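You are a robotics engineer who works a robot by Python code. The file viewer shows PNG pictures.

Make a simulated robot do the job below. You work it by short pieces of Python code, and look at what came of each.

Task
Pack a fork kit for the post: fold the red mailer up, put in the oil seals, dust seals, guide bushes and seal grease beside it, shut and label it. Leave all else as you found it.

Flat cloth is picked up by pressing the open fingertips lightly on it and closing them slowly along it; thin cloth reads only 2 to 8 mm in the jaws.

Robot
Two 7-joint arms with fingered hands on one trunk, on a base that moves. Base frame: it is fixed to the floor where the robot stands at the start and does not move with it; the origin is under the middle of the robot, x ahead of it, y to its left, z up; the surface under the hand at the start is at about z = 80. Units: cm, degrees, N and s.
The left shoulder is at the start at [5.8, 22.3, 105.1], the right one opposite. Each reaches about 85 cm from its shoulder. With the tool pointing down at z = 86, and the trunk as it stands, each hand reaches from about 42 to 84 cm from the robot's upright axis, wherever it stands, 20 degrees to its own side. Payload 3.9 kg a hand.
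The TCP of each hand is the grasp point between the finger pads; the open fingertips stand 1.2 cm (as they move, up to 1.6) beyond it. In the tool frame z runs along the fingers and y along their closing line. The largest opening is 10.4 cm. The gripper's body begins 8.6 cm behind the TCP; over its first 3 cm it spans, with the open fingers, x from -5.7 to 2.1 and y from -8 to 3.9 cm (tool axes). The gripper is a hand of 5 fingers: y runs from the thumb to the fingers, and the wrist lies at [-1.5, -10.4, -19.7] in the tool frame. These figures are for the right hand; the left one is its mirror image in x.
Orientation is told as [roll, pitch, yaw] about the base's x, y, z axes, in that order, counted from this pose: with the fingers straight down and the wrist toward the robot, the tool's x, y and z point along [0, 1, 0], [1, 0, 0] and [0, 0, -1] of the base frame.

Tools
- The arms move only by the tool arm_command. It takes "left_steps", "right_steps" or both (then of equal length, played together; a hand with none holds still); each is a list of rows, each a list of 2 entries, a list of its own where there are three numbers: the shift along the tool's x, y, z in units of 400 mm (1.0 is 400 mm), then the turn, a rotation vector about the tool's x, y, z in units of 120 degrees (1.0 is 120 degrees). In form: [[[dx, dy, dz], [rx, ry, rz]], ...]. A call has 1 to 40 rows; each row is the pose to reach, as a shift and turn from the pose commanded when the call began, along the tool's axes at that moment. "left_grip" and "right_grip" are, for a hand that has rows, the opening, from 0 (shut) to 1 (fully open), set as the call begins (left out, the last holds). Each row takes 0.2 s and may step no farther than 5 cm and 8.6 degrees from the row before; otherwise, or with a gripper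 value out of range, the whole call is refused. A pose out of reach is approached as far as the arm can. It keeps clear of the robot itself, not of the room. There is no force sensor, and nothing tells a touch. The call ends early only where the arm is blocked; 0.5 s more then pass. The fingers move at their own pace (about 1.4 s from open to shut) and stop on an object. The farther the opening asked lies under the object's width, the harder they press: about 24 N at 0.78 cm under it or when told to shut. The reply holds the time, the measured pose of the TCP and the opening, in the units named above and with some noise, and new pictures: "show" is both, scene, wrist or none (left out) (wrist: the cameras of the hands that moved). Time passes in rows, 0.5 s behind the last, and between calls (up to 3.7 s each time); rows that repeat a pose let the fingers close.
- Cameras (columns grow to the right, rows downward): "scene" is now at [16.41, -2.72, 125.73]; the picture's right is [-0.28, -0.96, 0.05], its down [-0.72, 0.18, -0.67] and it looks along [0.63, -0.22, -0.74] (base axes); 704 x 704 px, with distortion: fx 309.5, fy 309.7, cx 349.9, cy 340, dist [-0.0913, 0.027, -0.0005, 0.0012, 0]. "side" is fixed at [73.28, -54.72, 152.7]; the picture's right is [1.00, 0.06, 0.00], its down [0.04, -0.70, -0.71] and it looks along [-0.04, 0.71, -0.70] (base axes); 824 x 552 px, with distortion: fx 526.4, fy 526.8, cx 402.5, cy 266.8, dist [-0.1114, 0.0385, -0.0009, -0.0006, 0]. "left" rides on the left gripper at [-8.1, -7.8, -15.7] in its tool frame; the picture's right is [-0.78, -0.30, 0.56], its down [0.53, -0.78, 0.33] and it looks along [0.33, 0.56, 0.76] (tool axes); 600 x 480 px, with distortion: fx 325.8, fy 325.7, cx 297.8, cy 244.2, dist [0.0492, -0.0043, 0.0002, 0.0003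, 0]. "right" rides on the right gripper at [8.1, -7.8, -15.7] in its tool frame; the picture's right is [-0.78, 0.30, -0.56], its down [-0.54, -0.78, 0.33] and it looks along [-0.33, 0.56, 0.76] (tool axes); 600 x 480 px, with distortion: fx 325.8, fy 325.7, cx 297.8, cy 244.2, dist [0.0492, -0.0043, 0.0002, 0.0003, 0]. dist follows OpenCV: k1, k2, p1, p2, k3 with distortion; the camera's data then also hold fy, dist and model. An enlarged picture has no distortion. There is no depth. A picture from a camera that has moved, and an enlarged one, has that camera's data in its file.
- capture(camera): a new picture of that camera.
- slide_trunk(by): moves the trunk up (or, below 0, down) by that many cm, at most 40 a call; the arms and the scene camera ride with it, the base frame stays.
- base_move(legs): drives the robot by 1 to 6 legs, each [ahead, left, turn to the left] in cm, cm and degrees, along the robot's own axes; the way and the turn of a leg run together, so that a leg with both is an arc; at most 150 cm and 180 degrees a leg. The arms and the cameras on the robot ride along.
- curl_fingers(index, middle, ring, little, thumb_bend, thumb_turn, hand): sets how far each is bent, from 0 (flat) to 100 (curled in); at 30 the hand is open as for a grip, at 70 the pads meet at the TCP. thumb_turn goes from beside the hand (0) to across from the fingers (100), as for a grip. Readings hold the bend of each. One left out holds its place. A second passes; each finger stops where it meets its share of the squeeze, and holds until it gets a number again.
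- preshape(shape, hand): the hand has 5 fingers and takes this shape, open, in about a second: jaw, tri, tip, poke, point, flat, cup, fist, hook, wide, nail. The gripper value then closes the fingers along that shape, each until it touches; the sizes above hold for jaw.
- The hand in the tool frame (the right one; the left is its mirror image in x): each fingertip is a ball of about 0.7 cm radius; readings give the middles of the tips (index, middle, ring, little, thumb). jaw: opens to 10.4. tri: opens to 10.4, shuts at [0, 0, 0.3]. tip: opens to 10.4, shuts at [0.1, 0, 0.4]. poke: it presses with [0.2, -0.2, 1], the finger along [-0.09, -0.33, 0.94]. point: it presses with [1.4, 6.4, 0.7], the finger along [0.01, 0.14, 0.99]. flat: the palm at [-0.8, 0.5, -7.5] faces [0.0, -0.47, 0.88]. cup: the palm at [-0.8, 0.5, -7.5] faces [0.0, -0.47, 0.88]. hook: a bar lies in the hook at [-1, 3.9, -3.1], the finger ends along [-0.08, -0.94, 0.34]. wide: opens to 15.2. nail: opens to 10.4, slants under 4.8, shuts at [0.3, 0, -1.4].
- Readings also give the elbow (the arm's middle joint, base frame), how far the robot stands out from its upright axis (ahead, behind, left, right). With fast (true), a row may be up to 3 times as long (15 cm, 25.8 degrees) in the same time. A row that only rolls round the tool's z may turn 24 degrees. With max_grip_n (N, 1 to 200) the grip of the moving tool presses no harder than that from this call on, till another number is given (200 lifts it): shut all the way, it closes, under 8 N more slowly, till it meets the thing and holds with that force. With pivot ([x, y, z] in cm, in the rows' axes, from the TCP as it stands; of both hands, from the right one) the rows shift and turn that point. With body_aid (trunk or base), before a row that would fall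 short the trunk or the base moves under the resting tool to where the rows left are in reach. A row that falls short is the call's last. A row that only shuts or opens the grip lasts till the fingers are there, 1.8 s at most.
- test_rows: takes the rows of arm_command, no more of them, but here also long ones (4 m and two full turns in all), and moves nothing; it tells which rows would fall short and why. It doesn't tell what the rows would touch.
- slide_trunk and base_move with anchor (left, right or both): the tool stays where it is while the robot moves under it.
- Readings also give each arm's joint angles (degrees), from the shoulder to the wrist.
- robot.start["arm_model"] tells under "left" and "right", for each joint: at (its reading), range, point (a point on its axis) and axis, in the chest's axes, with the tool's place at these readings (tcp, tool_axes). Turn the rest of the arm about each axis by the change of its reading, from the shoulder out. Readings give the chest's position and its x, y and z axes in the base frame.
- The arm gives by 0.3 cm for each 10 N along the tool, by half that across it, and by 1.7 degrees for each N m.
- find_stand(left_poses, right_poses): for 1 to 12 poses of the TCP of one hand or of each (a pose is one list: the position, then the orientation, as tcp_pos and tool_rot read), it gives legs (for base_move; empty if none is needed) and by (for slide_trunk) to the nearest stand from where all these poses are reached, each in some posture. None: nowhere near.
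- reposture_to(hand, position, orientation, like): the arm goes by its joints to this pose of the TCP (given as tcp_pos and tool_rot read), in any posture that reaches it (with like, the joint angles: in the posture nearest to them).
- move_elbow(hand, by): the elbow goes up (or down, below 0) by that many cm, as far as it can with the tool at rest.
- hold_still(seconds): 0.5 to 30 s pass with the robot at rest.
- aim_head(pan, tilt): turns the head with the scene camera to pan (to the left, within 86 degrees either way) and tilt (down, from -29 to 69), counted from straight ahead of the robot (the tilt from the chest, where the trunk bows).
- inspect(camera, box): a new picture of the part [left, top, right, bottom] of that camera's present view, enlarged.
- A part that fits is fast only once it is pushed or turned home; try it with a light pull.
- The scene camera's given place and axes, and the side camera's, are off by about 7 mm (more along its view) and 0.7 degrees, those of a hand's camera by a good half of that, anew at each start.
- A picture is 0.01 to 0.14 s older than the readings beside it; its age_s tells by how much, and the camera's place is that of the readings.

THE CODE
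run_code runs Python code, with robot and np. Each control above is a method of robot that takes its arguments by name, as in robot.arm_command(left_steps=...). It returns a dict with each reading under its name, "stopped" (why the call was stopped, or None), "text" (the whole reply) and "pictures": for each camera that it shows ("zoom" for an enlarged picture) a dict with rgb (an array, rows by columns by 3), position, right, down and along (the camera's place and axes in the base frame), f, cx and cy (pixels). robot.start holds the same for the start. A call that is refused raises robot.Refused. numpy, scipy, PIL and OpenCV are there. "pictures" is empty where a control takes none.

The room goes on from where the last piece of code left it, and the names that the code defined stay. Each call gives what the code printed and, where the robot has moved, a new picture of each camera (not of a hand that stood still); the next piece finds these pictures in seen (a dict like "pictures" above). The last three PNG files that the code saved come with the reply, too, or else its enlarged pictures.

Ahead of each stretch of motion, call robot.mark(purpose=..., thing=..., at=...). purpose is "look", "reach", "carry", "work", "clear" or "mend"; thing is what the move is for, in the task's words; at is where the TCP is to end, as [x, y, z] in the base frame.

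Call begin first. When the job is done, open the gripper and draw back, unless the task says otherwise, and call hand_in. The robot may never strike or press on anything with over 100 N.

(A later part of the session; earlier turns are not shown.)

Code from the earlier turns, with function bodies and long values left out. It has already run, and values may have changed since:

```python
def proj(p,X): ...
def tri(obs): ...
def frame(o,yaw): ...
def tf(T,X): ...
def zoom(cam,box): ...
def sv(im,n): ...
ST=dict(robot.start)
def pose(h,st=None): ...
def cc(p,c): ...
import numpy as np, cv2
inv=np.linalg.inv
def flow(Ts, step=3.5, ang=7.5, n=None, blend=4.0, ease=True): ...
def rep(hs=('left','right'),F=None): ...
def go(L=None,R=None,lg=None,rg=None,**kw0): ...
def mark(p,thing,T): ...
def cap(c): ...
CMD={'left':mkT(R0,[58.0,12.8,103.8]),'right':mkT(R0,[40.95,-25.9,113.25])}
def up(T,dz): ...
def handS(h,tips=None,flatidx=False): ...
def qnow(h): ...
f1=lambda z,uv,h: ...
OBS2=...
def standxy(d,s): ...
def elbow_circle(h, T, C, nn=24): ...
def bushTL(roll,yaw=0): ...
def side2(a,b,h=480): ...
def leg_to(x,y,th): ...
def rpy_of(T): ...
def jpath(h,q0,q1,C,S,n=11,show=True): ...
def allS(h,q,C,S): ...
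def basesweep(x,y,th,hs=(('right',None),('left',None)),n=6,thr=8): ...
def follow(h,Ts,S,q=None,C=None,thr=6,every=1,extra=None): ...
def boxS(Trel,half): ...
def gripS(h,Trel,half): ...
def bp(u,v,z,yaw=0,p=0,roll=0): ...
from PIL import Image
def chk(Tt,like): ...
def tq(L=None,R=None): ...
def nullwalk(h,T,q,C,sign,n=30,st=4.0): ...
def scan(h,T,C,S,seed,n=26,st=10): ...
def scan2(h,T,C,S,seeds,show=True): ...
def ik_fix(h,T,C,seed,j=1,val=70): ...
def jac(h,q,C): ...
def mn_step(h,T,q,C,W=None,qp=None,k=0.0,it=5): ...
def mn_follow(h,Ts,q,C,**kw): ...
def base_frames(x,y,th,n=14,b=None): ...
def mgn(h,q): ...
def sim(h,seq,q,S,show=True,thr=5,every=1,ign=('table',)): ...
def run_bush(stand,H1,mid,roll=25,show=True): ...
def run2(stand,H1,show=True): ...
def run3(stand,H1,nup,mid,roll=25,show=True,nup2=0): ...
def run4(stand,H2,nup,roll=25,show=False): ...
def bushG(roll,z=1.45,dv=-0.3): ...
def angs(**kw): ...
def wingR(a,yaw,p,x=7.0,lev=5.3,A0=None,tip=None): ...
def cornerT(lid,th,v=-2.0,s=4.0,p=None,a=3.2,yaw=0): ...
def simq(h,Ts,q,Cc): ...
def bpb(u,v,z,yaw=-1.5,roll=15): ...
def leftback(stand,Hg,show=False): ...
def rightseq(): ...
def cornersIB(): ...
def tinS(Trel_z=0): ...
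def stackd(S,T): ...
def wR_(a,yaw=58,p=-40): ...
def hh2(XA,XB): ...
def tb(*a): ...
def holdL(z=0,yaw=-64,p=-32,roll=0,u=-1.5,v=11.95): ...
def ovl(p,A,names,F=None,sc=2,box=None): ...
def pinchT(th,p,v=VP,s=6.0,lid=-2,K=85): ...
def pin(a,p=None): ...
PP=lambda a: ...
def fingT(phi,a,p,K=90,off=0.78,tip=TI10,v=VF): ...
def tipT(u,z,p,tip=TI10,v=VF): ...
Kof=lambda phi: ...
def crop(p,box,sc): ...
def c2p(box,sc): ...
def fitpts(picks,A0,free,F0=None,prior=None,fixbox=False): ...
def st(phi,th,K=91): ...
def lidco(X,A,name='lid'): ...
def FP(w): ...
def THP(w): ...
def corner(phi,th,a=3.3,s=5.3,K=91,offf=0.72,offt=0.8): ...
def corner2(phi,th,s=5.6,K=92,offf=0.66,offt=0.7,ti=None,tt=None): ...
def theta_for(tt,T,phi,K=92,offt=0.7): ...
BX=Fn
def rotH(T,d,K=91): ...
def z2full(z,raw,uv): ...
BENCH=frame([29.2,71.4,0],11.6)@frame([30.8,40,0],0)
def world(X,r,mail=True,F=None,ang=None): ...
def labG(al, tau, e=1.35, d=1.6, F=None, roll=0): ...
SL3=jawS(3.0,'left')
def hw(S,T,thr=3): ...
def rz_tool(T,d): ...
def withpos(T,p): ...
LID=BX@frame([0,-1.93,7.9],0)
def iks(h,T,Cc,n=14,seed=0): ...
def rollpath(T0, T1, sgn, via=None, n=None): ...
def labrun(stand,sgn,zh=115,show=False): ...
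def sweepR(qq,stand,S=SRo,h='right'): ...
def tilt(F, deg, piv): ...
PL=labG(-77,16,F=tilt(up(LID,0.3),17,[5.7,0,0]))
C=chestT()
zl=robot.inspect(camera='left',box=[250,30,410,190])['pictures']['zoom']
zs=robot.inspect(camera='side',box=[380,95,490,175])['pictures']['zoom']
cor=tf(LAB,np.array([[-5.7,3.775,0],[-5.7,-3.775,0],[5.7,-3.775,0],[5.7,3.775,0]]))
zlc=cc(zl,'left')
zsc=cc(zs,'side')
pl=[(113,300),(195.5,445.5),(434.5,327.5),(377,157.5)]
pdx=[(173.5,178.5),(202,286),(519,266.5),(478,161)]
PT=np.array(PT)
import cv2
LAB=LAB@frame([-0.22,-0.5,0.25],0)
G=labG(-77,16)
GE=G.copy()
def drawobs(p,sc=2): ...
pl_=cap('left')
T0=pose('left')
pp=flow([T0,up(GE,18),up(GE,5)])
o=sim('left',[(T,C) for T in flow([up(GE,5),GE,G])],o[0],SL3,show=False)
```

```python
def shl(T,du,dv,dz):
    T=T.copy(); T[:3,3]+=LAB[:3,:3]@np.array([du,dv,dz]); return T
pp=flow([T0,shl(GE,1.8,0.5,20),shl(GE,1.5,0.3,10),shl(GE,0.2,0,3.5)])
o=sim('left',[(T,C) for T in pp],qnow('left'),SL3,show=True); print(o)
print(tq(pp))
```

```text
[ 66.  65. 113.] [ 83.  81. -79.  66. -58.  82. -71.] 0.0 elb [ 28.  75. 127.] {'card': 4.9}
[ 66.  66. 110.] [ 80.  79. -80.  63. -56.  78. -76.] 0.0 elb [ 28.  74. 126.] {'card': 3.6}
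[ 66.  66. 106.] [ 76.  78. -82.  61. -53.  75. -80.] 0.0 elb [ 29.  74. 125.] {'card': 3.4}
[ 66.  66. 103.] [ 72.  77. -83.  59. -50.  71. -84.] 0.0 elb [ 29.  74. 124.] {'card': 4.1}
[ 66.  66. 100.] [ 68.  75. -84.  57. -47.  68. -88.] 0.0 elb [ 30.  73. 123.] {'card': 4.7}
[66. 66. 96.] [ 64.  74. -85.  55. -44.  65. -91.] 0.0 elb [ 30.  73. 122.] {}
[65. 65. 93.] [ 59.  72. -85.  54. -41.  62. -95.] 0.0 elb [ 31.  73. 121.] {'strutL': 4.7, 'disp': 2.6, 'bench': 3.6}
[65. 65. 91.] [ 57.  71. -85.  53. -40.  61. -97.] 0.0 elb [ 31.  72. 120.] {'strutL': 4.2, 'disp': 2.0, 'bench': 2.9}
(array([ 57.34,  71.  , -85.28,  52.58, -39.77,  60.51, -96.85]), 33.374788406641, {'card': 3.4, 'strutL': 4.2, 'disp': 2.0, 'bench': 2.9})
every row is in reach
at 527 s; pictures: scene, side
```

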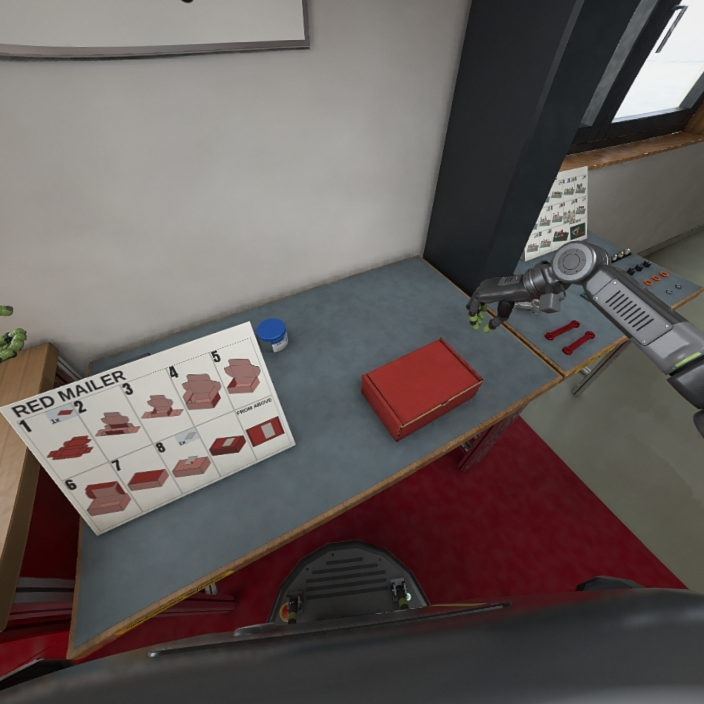

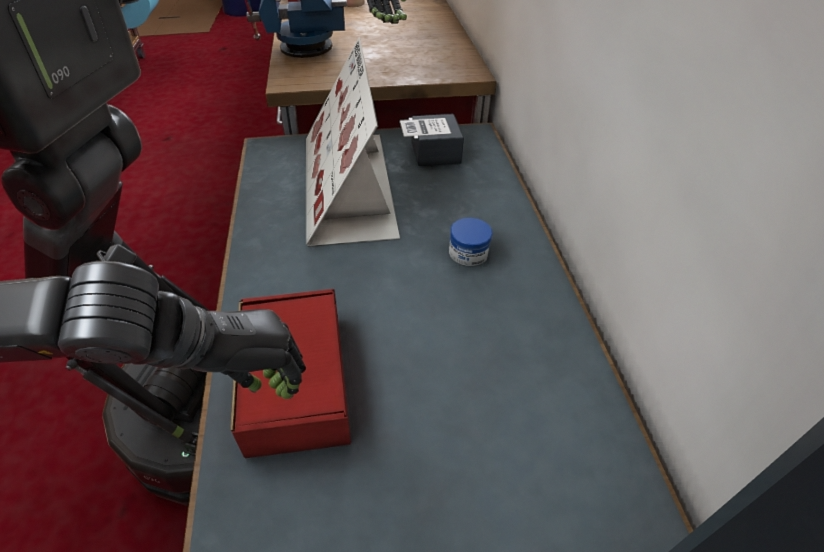

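```python
GE=shl(G,-0.9,3.4,0)
tipsT=tf(inv(pose('left')),np.array(ST['left_fingertips'])); print(tipsT.round(2))
print('GE',tf(inv(LAB),tf(GE,tipsT)).round(2)); print('G',tf(inv(LAB),tf(G,tipsT)).round(2))
pp=flow([T0,shl(GE,1.9,0,20),shl(GE,1.5,0,10),shl(GE,0.1,0,3.0),GE],step=3.0,blend=2.5)
o=sim('left',[(T,C) for T in pp],qnow('left'),SL3,show=False); print(o,len(pp))
for k,v in SL3.items():
    P=tf(GE,v[:,:3]); print(k,{a:round(float(b),1) for a,b in world(P,v[:,3]).items() if b<4})
```

```text
[[ 84.91 102.08  60.68]
 [ 83.36 101.95  61.32]
 [ 81.89 102.15  62.07]
 [ 80.37 103.19  62.71]
 [ 86.27 101.04  64.88]]
GE [[ -81.27  -42.59 -114.76]
 [ -79.61  -42.87 -114.81]
 [ -78.02  -43.2  -115.21]
 [ -76.47  -43.17 -116.38]
 [ -81.62  -47.11 -114.91]]
G [[ -80.37  -45.99 -114.76]
 [ -78.71  -46.27 -114.81]
 [ -77.12  -46.6  -115.21]
 [ -75.57  -46.57 -116.38]
 [ -80.72  -50.51 -114.91]]
(array([  52.91,   66.74,  -84.58,   44.64,  -35.96,   61.16, -103.05]), 32.835011717559425, {'card': 3.6, 'strutL': 4.2, 'cbase': 3.5, 'disp': 1.9, 'bench': 1.1}) 11
f0 {'disp': 1.8, 'bench': 2.6}
f1 {'cbase': 3.8, 'disp': 3.5, 'bench': 3.1, 'table': 3.2}
f2 {'cbase': 3.5, 'bench': 3.9, 'table': 3.6}
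f3 {}
thumb {'disp': 3.0, 'bench': 4.0}
palm {'bench': 1.1}
wrist {}
cam {}
kn {'disp': 2.3}
at 527 s; pictures: none, as the robot has not moved
```

```python
tipsT=np.array(ST['left_fingertips']); print(tipsT.round(2))
print('G',tf(inv(LAB),tf(G,tipsT)).round(2))
def dlab(P):
    d=np.maximum(np.abs(P[:,:2])-[5.7,3.775],0); return np.linalg.norm(d,axis=1)
for du,dv in [(-0.9,2.5),(-0.9,3.0),(-1.5,2.5),(-2,2),(-2.3,1.6),(-2.6,1.0)]:
    T=shl(G,du,dv,0); P=tf(inv(LAB),tf(T,tipsT))
    w={}
    for k,v in SL3.items():
        for a,b in world(tf(T,v[:,:3]),v[:,3]).items(): w[a]=round(min(w.get(a,99),float(b)),1)
    print(du,dv,dlab(P).round(2),{a:b for a,b in w.items() if b<4.5})
print(BENCH)
```

```text
[[-0.57  2.22  0.44]
 [ 1.11  2.27  0.38]
 [ 2.73  2.26 -0.03]
 [ 4.24  2.59 -1.21]
 [-0.03 -2.28  0.28]]
G [[-3.91  2.84 -2.16]
 [-5.57  2.53 -2.19]
 [-7.23  2.55 -2.07]
 [-8.98  3.4  -2.06]
 [-4.19  1.66  2.21]]
-0.9 2.5 [1.57 1.47 2.75 4.69 0.38] {'strutL': 3.4, 'cbase': 3.5, 'disp': 1.8, 'bench': 1.9, 'table': 3.2}
-0.9 3.0 [2.07 1.92 3.01 4.94 0.88] {'strutL': 3.8, 'cbase': 3.5, 'disp': 1.8, 'bench': 1.4, 'table': 3.2}
-1.5 2.5 [1.57 1.86 3.29 5.23 0.38] {'strutL': 3.1, 'cbase': 3.4, 'disp': 2.4, 'bench': 1.9, 'table': 3.2}
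-2 2 [1.09 2.01 3.62 5.52 0.49] {'strutL': 2.4, 'cbase': 3.3, 'disp': 2.9, 'bench': 2.3, 'table': 3.2}
-2.3 1.6 [0.84 2.2  3.85 5.71 0.79] {'strutL': 1.9, 'cbase': 3.2, 'disp': 3.2, 'bench': 2.7, 'table': 3.2}
-2.6 1.0 [0.82 2.47 4.13 5.91 1.09] {'card': 4.2, 'strutL': 1.2, 'cbase': 3.2, 'disp': 3.5, 'bench': 3.3, 'table': 3.2}
[[  0.98  -0.2    0.    51.33]
 [  0.2    0.98   0.   116.78]
 [  0.     0.     1.     0.  ]
 [  0.     0.     0.     1.  ]]
at 527 s; pictures: none, as the robot has not moved
```

```python
print(tf(inv(LAB),np.array([f1(zlc,a,87.6) for a in [(153,241),(169,235),(256,439),(271,432)]])).round(2))
GE=shl(G,-1.0,2.4,0.2)
pp=flow([T0,shl(GE,2.0,0.6,20),shl(GE,1.6,0.4,10),shl(GE,0.1,0,3.0),GE],step=3.0,blend=2.5)
o=sim('left',[(T,C) for T in pp],qnow('left'),SL3,show=False); print(o,len(pp))
mark('reach','label',G)
r=go(pp)
rep(['left'],LAB)
```

```text
[[-3.35  5.02 -0.15]
 [-2.7   4.93 -0.15]
 [-3.31 -4.93 -0.15]
 [-2.57 -4.95 -0.15]]
(array([  53.37,   67.56,  -84.91,   47.91,  -36.79,   59.32, -101.14]), 32.910437737584274, {'card': 3.5, 'strutL': 3.3, 'cbase': 3.7, 'disp': 1.9, 'bench': 2.1}) 11
left tcp [64.42 65.02 87.86] box [-5.76  4.94  0.11] rpy [  0.9  73.8 103.9] dev [-0.34  0.01 -0.19] 0.3 deg open 3.06 jaw
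   q [53.7, 67.5, -85.6, 47.5, -36.3, 59.7, -101.5] tips(box) [[-5.26, 5.26, -2.15], [-6.91, 4.95, -2.17], [-8.58, 4.96, -2.04], [-10.33, 5.82, -2.02], [-5.52, 4.07, 2.22]]
at 529 s; pictures: scene, left, side
```

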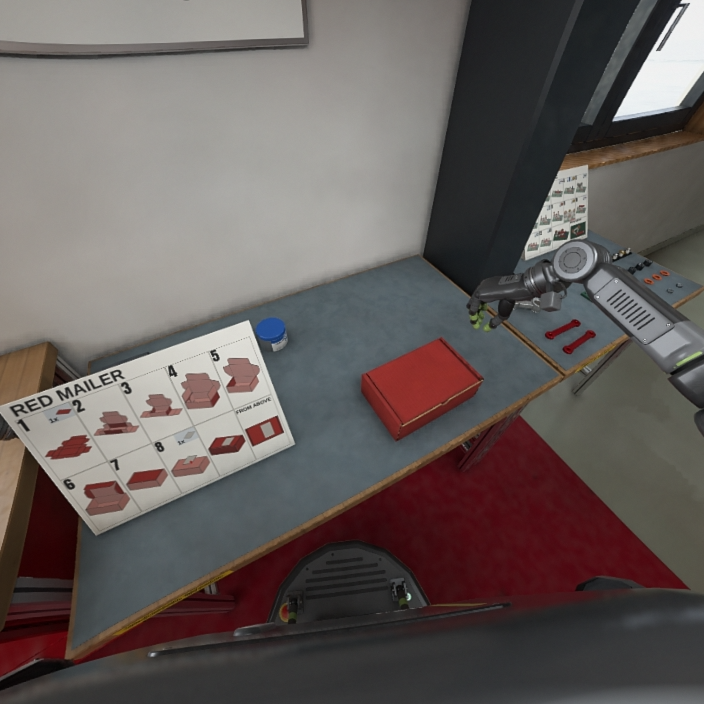

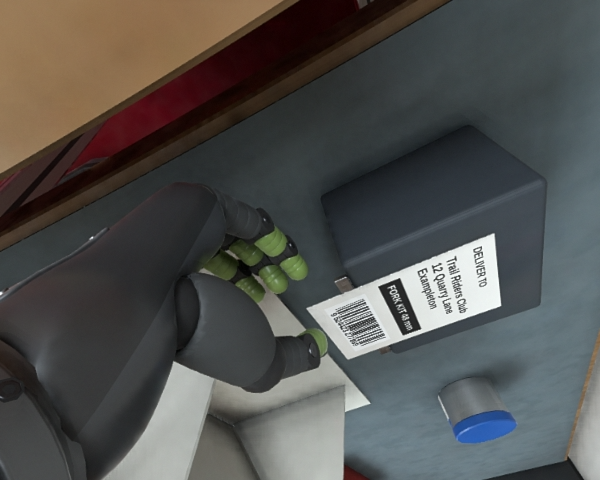

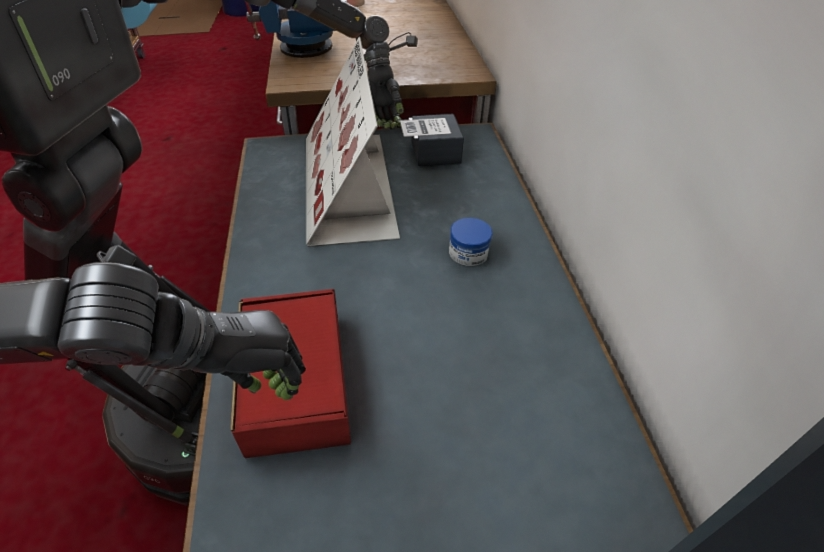

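```python
zl2=zoom('left',[270,200,510,392]); sv(zl2['rgb'],'a')
zs2=zoom('side',[360,85,470,165]); sv(zs2['rgb'],'b')
cor=tf(LAB,np.array([[-5.7,3.775,0],[-5.7,-3.775,0],[5.7,-3.775,0],[5.7,3.775,0]]))
print(proj(zl2,cor).round(1)); print(proj(zs2,cor).round(1))
W=tf(pose('left'),np.array(ST['left_fingertips'])); print(proj(zl2,W).round(1)); print(proj(zs2,W).round(1))
```

```text
[[ 99.1 281.8]
 [200.9 407.4]
 [582.6 273. ]
 [570.4  94.8]]
[[285.5 237. ]
 [313.3 342. ]
 [628.6 319. ]
 [588.2 215.9]]
[[  78.1  177. ]
 [  26.1  207.7]
 [ -29.7  234.9]
 [-104.8  242.4]
 [ 115.7  353.1]]
[[292.3 268.7]
 [249.9 276.5]
 [205.8 276.2]
 [157.1 267.7]
 [288.8 177.5]]
at 529 s; pictures: a.png, b.png
```

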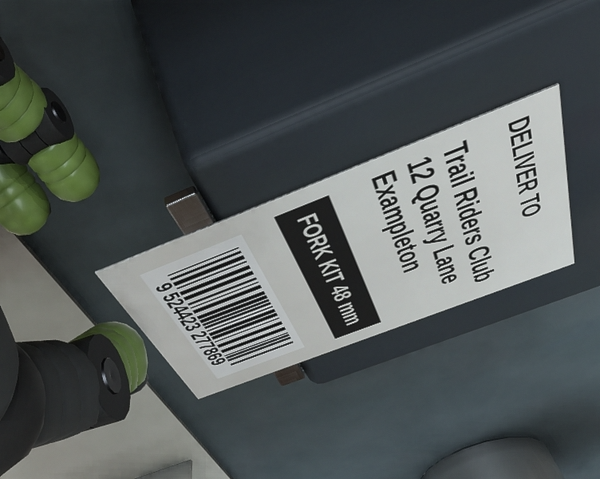

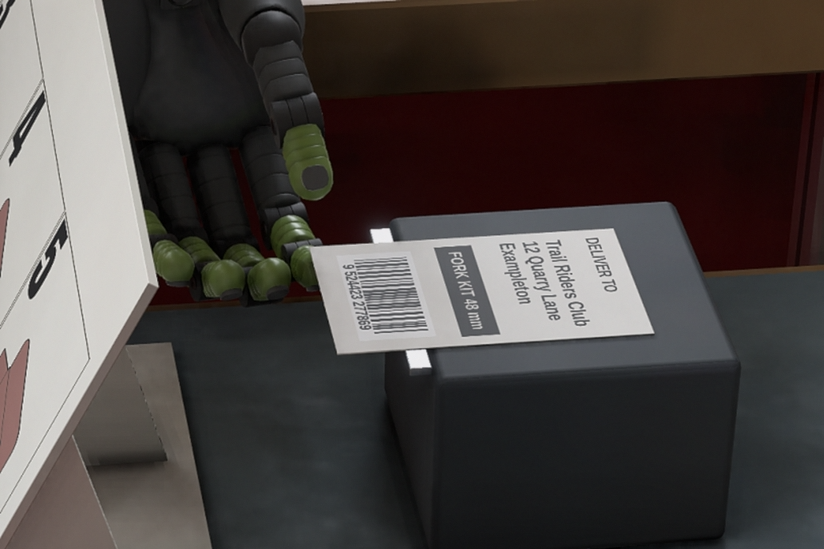

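```python
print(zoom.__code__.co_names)
z2c=cc(zl2,'left'); s2c=cc(zs2,'side')
print(proj(z2c,cor).round(1)); print(proj(s2c,cor).round(1)); print(proj(z2c,W).round(1)); print(proj(s2c,W).round(1))
pl2=[(95,272),(198,398.5),(574.5,263.5),(559,83)]
ps2=[(309.5,246.5),(337.5,353.5),(654,334),(613,228.5)]
for a,b,c in zip(pl,pl2,ps2):
    print(tf(inv(LAB),np.array([tri([(zlc,a),(z2c,b)])[0], tri([(z2c,b),(s2c,c)])[0], tri([(zl2,b),(s2c,c)])[0]])).round(2).tolist())
# single-view pose from known size
from scipy.optimize import least_squares
for p in (z2c,zl2):
    f=lambda x:(proj(p,tf(LAB@frame(x[:3],x[3]),np.array([[-5.68,3.79,0],[-5.68,-3.79,0],[5.68,-3.79,0],[5.68,3.79,0]])))-np.array(pl2)).ravel()
    s=least_squares(f,np.zeros(4)); print(s.x.round(2),np.abs(s.fun).max().round(1))
```

```text
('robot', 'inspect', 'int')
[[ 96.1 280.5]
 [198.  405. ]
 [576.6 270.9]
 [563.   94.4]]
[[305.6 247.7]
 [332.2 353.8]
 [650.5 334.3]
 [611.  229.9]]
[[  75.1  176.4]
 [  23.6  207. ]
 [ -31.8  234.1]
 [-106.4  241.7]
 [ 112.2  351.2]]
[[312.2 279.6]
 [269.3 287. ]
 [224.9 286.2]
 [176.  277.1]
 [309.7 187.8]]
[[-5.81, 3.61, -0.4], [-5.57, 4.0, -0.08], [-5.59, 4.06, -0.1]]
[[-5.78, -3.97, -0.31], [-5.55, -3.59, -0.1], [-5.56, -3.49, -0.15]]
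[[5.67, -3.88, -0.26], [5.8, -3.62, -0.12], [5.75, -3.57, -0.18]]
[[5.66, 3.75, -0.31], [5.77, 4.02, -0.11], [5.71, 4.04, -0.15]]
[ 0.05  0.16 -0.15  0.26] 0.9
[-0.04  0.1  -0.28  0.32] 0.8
at 529 s; pictures: none, as the robot has not moved
```

```python
LAB=LAB@frame([0,0.1,-0.25],0.3)
Tn=pose('left'); a=tf(inv(LAB),Tn[None,:3,3])[0]; print(a)
d=np.array([-4.6,1.95,0.1])-a
G2=shl(CMD['left'],*d)
mark('reach','label',G2)
r=go(flow([CMD['left'],shl(CMD['left'],d[0]*0.6,d[1]*0.4,d[2]),G2],n=4))
rep(['left'],LAB)
zl3=cc(zoom('left',[240,200,480,392]),'left'); sv(zl3['rgb'],'a')
zs3=cc(zoom('side',[360,85,470,165]),'side'); sv(zs3['rgb'],'b')
```

```text
[-5.74  4.87  0.36]
left tcp [66.39 62.64 88.04] box [-4.29  2.14  0.54] rpy [  0.   74.1 102.5] dev [-0.03  0.2   0.25] 0.2 deg open 3.06 jaw
   q [55.1, 65.2, -85.6, 48.2, -38.2, 57.9, -98.6] tips(box) [[-3.77, 2.44, -1.72], [-5.43, 2.15, -1.75], [-7.1, 2.18, -1.63], [-8.84, 3.05, -1.62], [-4.07, 1.27, 2.66]]
at 531 s; pictures: scene, left, side, a.png, b.png
```

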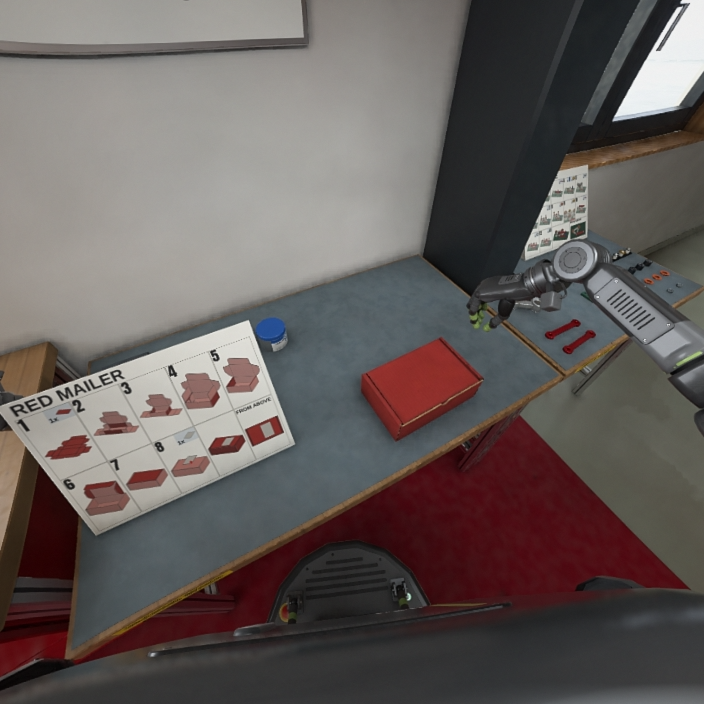

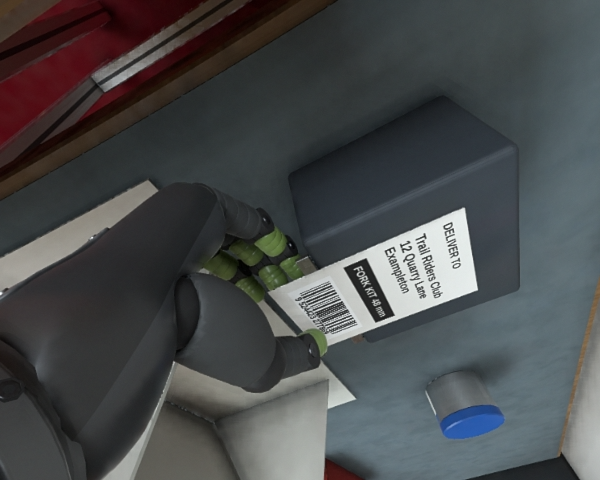

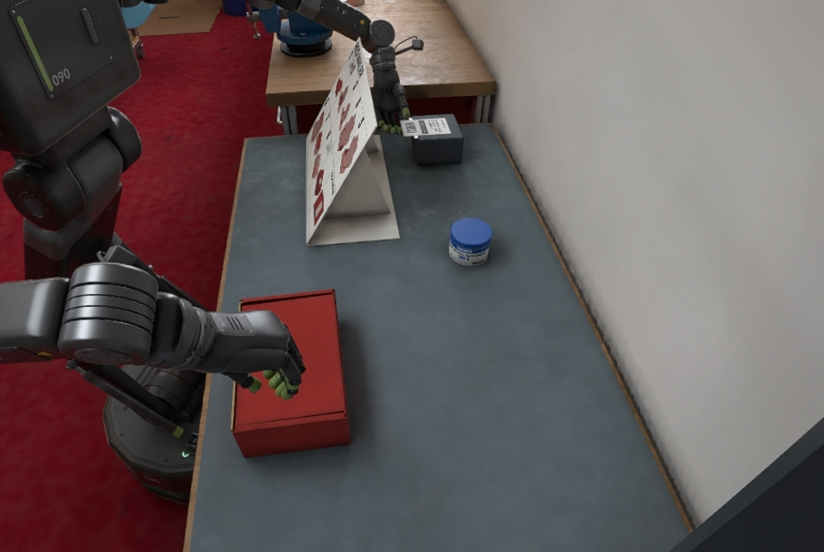

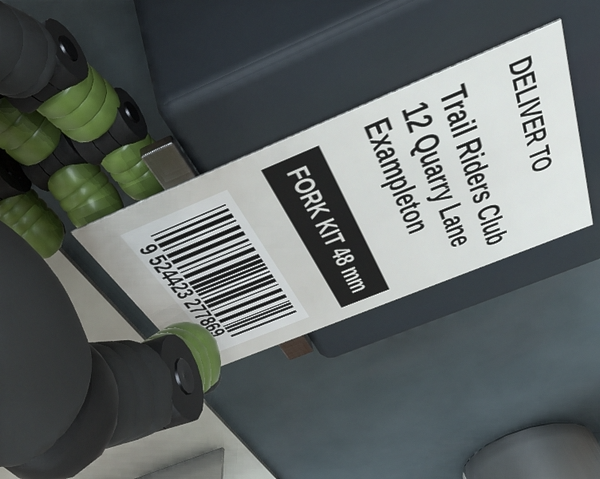

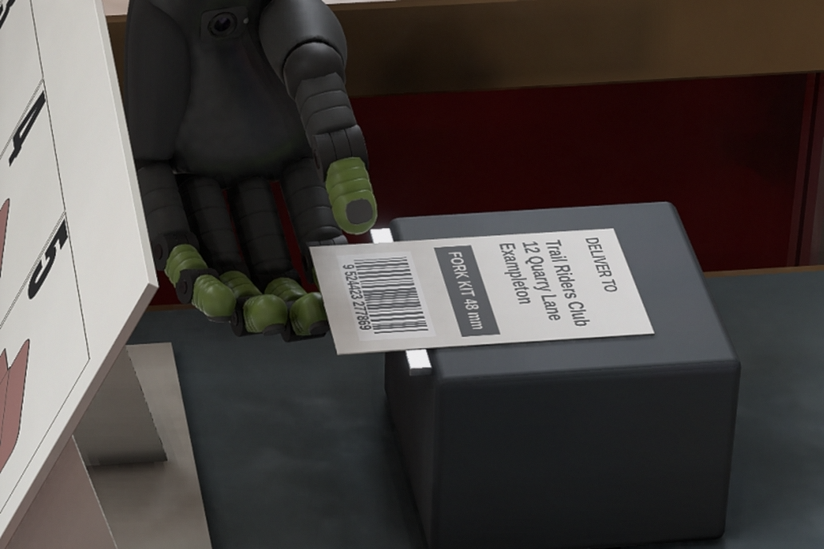

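```python
G3=shl(CMD['left'],-0.3,-0.25,-0.35)
mark('reach','label',G3)
r=go([G3]*7,lg=0.0,max_grip_n=7)
rep(['left'],LAB)
zl3=cc(zoom('left',[240,200,480,392]),'left'); sv(zl3['rgb'],'a')
zs3=cc(zoom('side',[360,85,470,165]),'side'); sv(zs3['rgb'],'b')
```

```text
left tcp [66.2  62.37 87.59] box [-4.53  1.91  0.09] rpy [ -0.4  74.1 102.1] dev [0.03 0.23 0.15] 0.3 deg open 0.0 jaw
   q [54.4, 65.2, -85.5, 48.8, -38.0, 57.0, -98.9] tips(box) [[-3.93, 1.8, -0.6], [-5.47, 1.49, -0.72], [-7.34, 1.33, -0.01], [-8.96, 2.27, 0.05], [-4.45, 1.52, 0.47]]
at 534 s; pictures: scene, left, side, a.png, b.png
```

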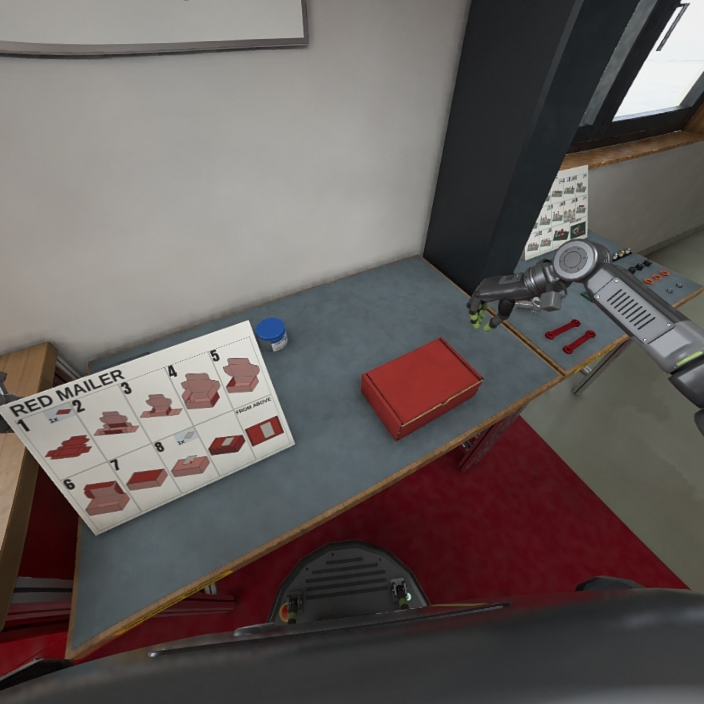

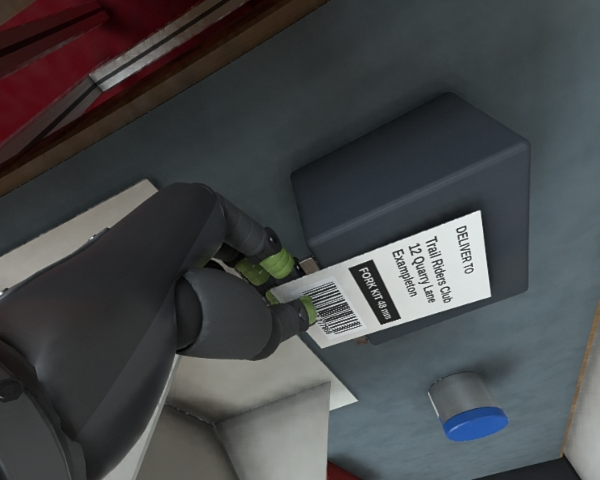

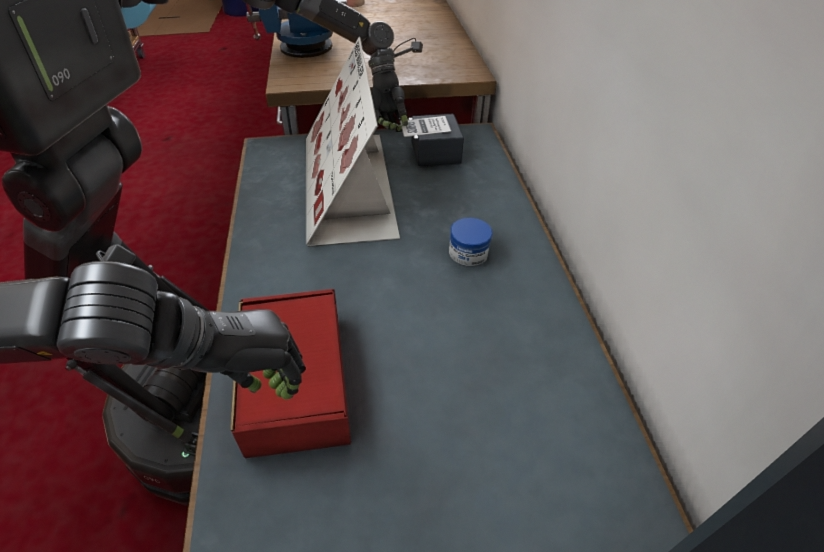

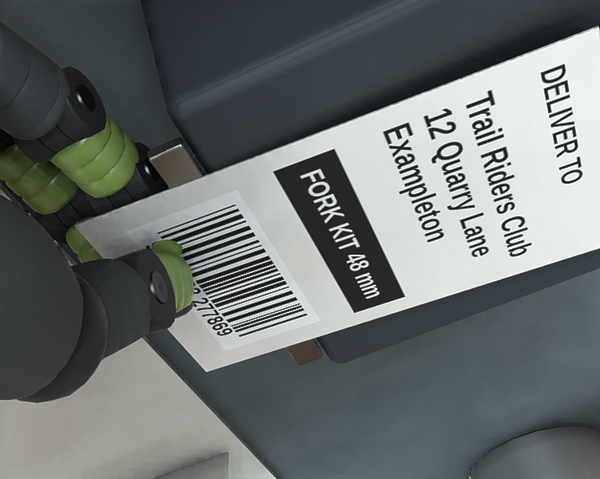

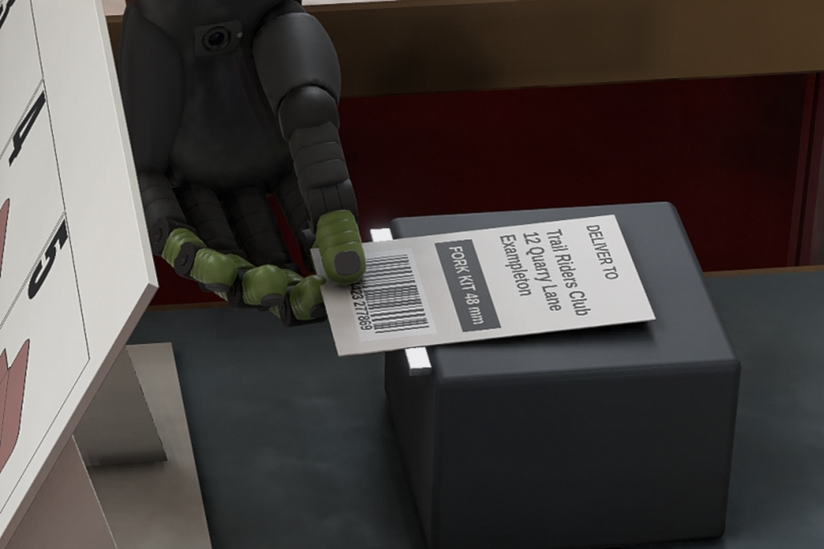

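```python
L1=shl(CMD['left'],0.6,0.4,6)
pp=flow([CMD['left'],shl(CMD['left'],-0.1,0,1.5),L1],n=6,blend=1.0)
SLn=handS('left')
print(sim('left',[(T,C) for T in pp],qnow('left'),SLn,show=False))
mark('carry','label',PL)
r=go(pp)
rep(['left'],LAB)
zl4=cc(zoom('left',[250,170,550,410]),'left'); sv(zl4['rgb'],'a')
zs4=cc(zoom('side',[360,70,480,160]),'side'); sv(zs4['rgb'],'b')
```

```text
(array([ 61.94,  70.8 , -86.46,  56.79, -43.62,  59.44, -90.41]), 49.33718503374454, {'card': 3.3, 'strutL': 2.6, 'disp': 1.1})
left tcp [66.65 62.81 93.34] box [-4.    2.25  5.84] rpy [ -0.1  74.1 102.6] dev [-0.04  0.17 -0.1 ] 0.1 deg open 0.0 jaw
   q [60.8, 70.6, -85.2, 55.9, -43.5, 60.0, -91.4] tips(box) [[-3.37, 2.17, 5.05], [-4.87, 1.85, 5.16], [-6.81, 1.66, 5.75], [-8.44, 2.6, 5.81], [-3.91, 1.86, 6.22]]
at 536 s; pictures: scene, left, side, a.png, b.png
```

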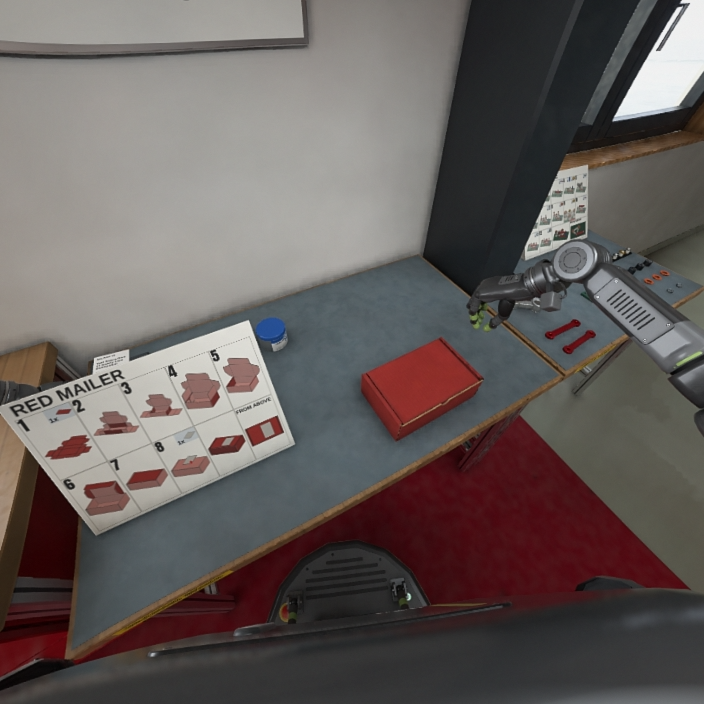

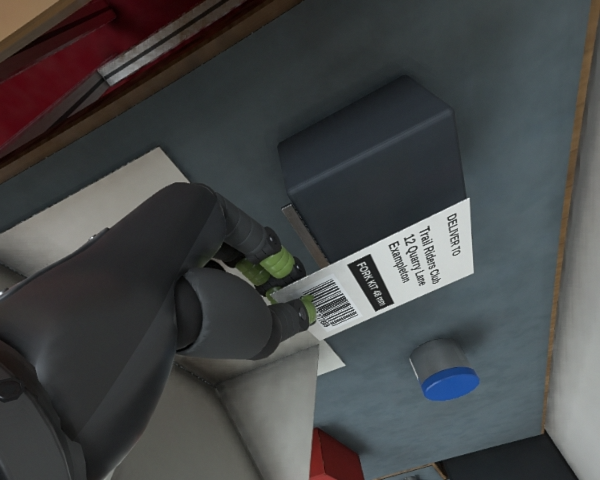

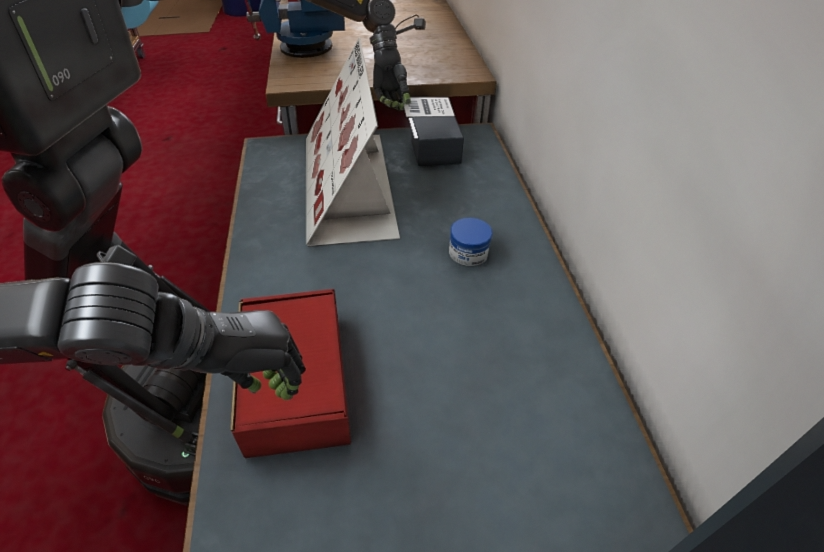

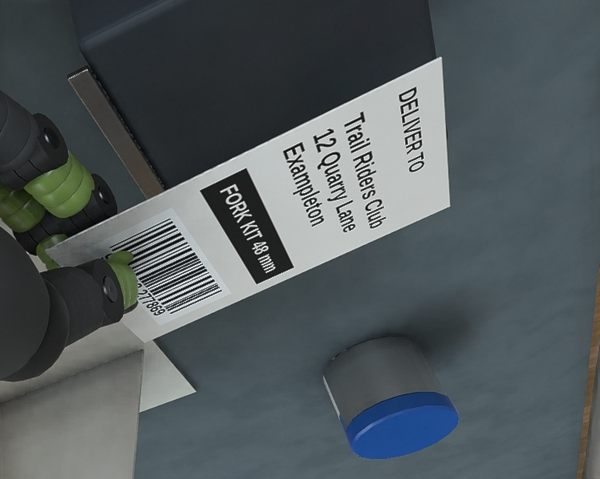

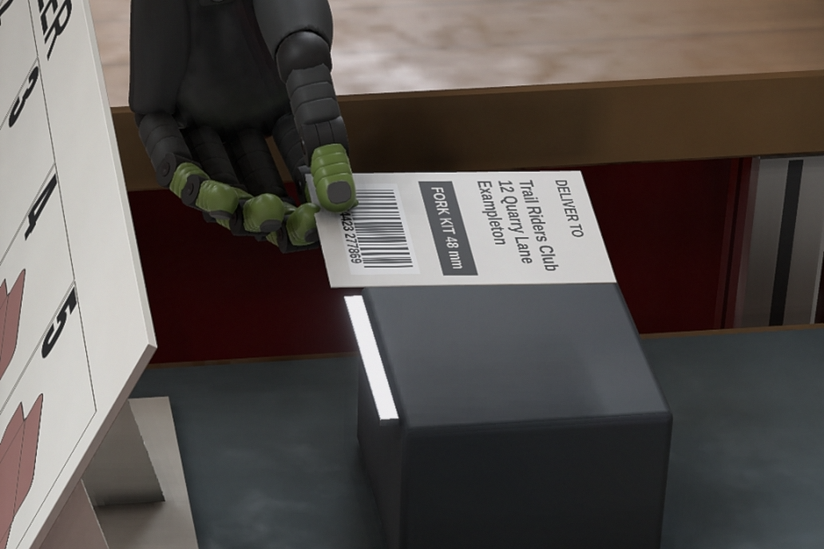

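```python
from scipy.spatial.transform import Rotation as Rot
LC=np.array([[-5.68,3.79,0],[-5.68,-3.79,0],[5.68,-3.79,0],[5.68,3.79,0]])
def M6(x):
    M=np.eye(4); M[:3,:3]=Rot.from_rotvec(np.radians(x[3:6])).as_matrix(); M[:3,3]=x[:3]; return M
def fitlab(obs,F):
    def f(x):
        e=[]
        for p,pts,w in obs:
            P=proj(p,tf(F@M6(x),LC))
            for i,uv in pts.items(): e+=list(w*(P[i]-uv))
        return np.array(e)
    s=least_squares(f,np.zeros(6)); print('fit',s.x.round(2),np.abs(s.fun).max().round(1)); return F@M6(s.x)
o1=(zl4,{0:(46,250),1:(146,343),2:(450.5,206.5),3:(441.5,56.5)},1)
o2=(zs4,{1:(330.5,287.5),2:(615.5,282.5),3:(580,171),0:(305,174)},0.6)
LHa=fitlab([o1],up(LAB,5.8)); LHb=fitlab([o1,o2],up(LAB,5.8))
LH=inv(pose('left'))@LHa; print(LH.round(2)); print((inv(pose('left'))@LHb).round(2))
print('lid', tf(inv(BX),LID[None,:3,3]))
```

```text
fit [ 0.59  0.36 -0.58  6.72  3.38  0.14] 0.2
fit [ 0.61  0.42 -0.53  6.87  3.31  0.22] 2.1
[[-0.98 -0.22 -0.03 -4.07]
 [-0.    0.15 -0.99 -0.18]
 [ 0.22 -0.96 -0.15  2.92]
 [ 0.    0.    0.    1.  ]]
[[-0.98 -0.22 -0.03 -4.1 ]
 [-0.    0.15 -0.99 -0.22]
 [ 0.22 -0.96 -0.15  2.86]
 [ 0.    0.    0.    1.  ]]
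lid [[ 0.   -1.93  7.9 ]]
at 536 s; pictures: none, as the robot has not moved
```

```python
pr_=cap('right'); ps_=cap('scene')
def drawlid(p,sc=2,F=None):
    im=np.array(Image.fromarray(p['rgb']).resize((p['rgb'].shape[1]*sc,p['rgb'].shape[0]*sc),Image.BICUBIC))
    Q=tf(LID if F is None else F,LC)
    cv2.polylines(im,[(proj(p,Q)*sc).round().astype(np.int32)],True,(255,255,0),1,cv2.LINE_AA)
    return im
sv(drawlid(pr_,3)[100:1250,0:950],'a')
zsc_=cc(zoom('scene',[340,310,500,470]),'scene'); sv(drawlid(zsc_,1),'b')
for uv in [(137,73),(281,271),(146,386),(0,89),(140,382),(139,82),(274,265)]:
    print(uv,tf(inv(BX),np.array([f1(pr_,uv,87.9)]))[0].round(2))
```

```text
(137, 73) [ 7.63 12.11  7.87]
(281, 271) [  7.36 -12.12   7.87]
(146, 386) [ -8.3  -12.04   7.87]
(0, 89) [-3.42 12.31  7.87]
(140, 382) [ -8.43 -11.53   7.87]
(139, 82) [ 7.17 11.17  7.87]
(274, 265) [  7.09 -11.16   7.87]
at 536 s; pictures: a.png, b.png
```

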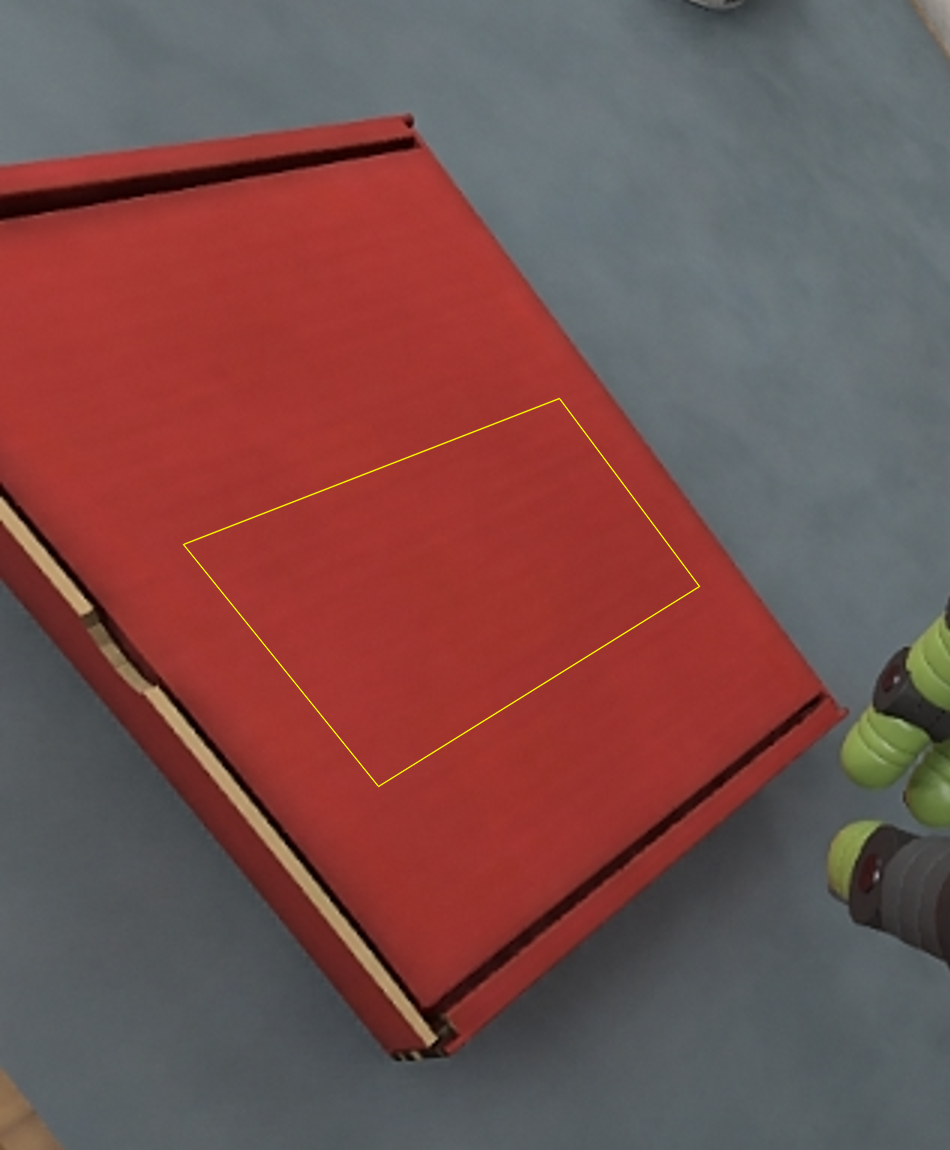

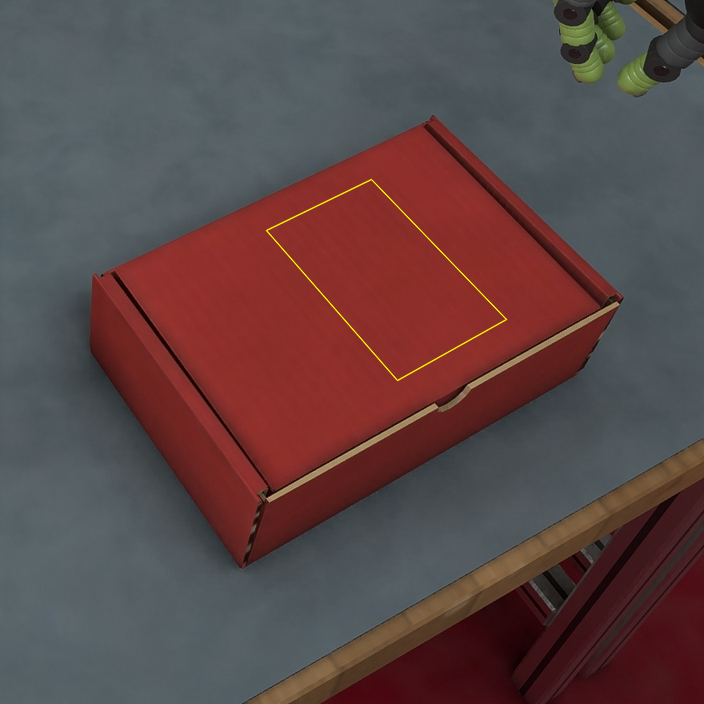

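```python
zc=zoom('scene',[200,390,300,480]); sv(zc['rgb'],'a')
# rectify card panel
zc2=cc(zc,'scene'); P=np.array(OBS2['card'])
e1=(P[0]-P[3]); e1/=np.linalg.norm(e1); e2=(P[1]-P[0]); e2-=e1*(e2@e1); e2/=np.linalg.norm(e2)
xs=np.linspace(-18,1,950); ys=np.linspace(15,0,750)
Xg=P[0]+xs[None,:,None]*e1+ys[:,None,None]*e2
uv=proj(zc2,Xg.reshape(-1,3)).reshape(750,950,2).astype(np.float32)
sv(cv2.remap(zc2['rgb'],uv[...,0],uv[...,1],cv2.INTER_CUBIC),'b')
```

```text
at 536 s; pictures: a.png, b.png
```

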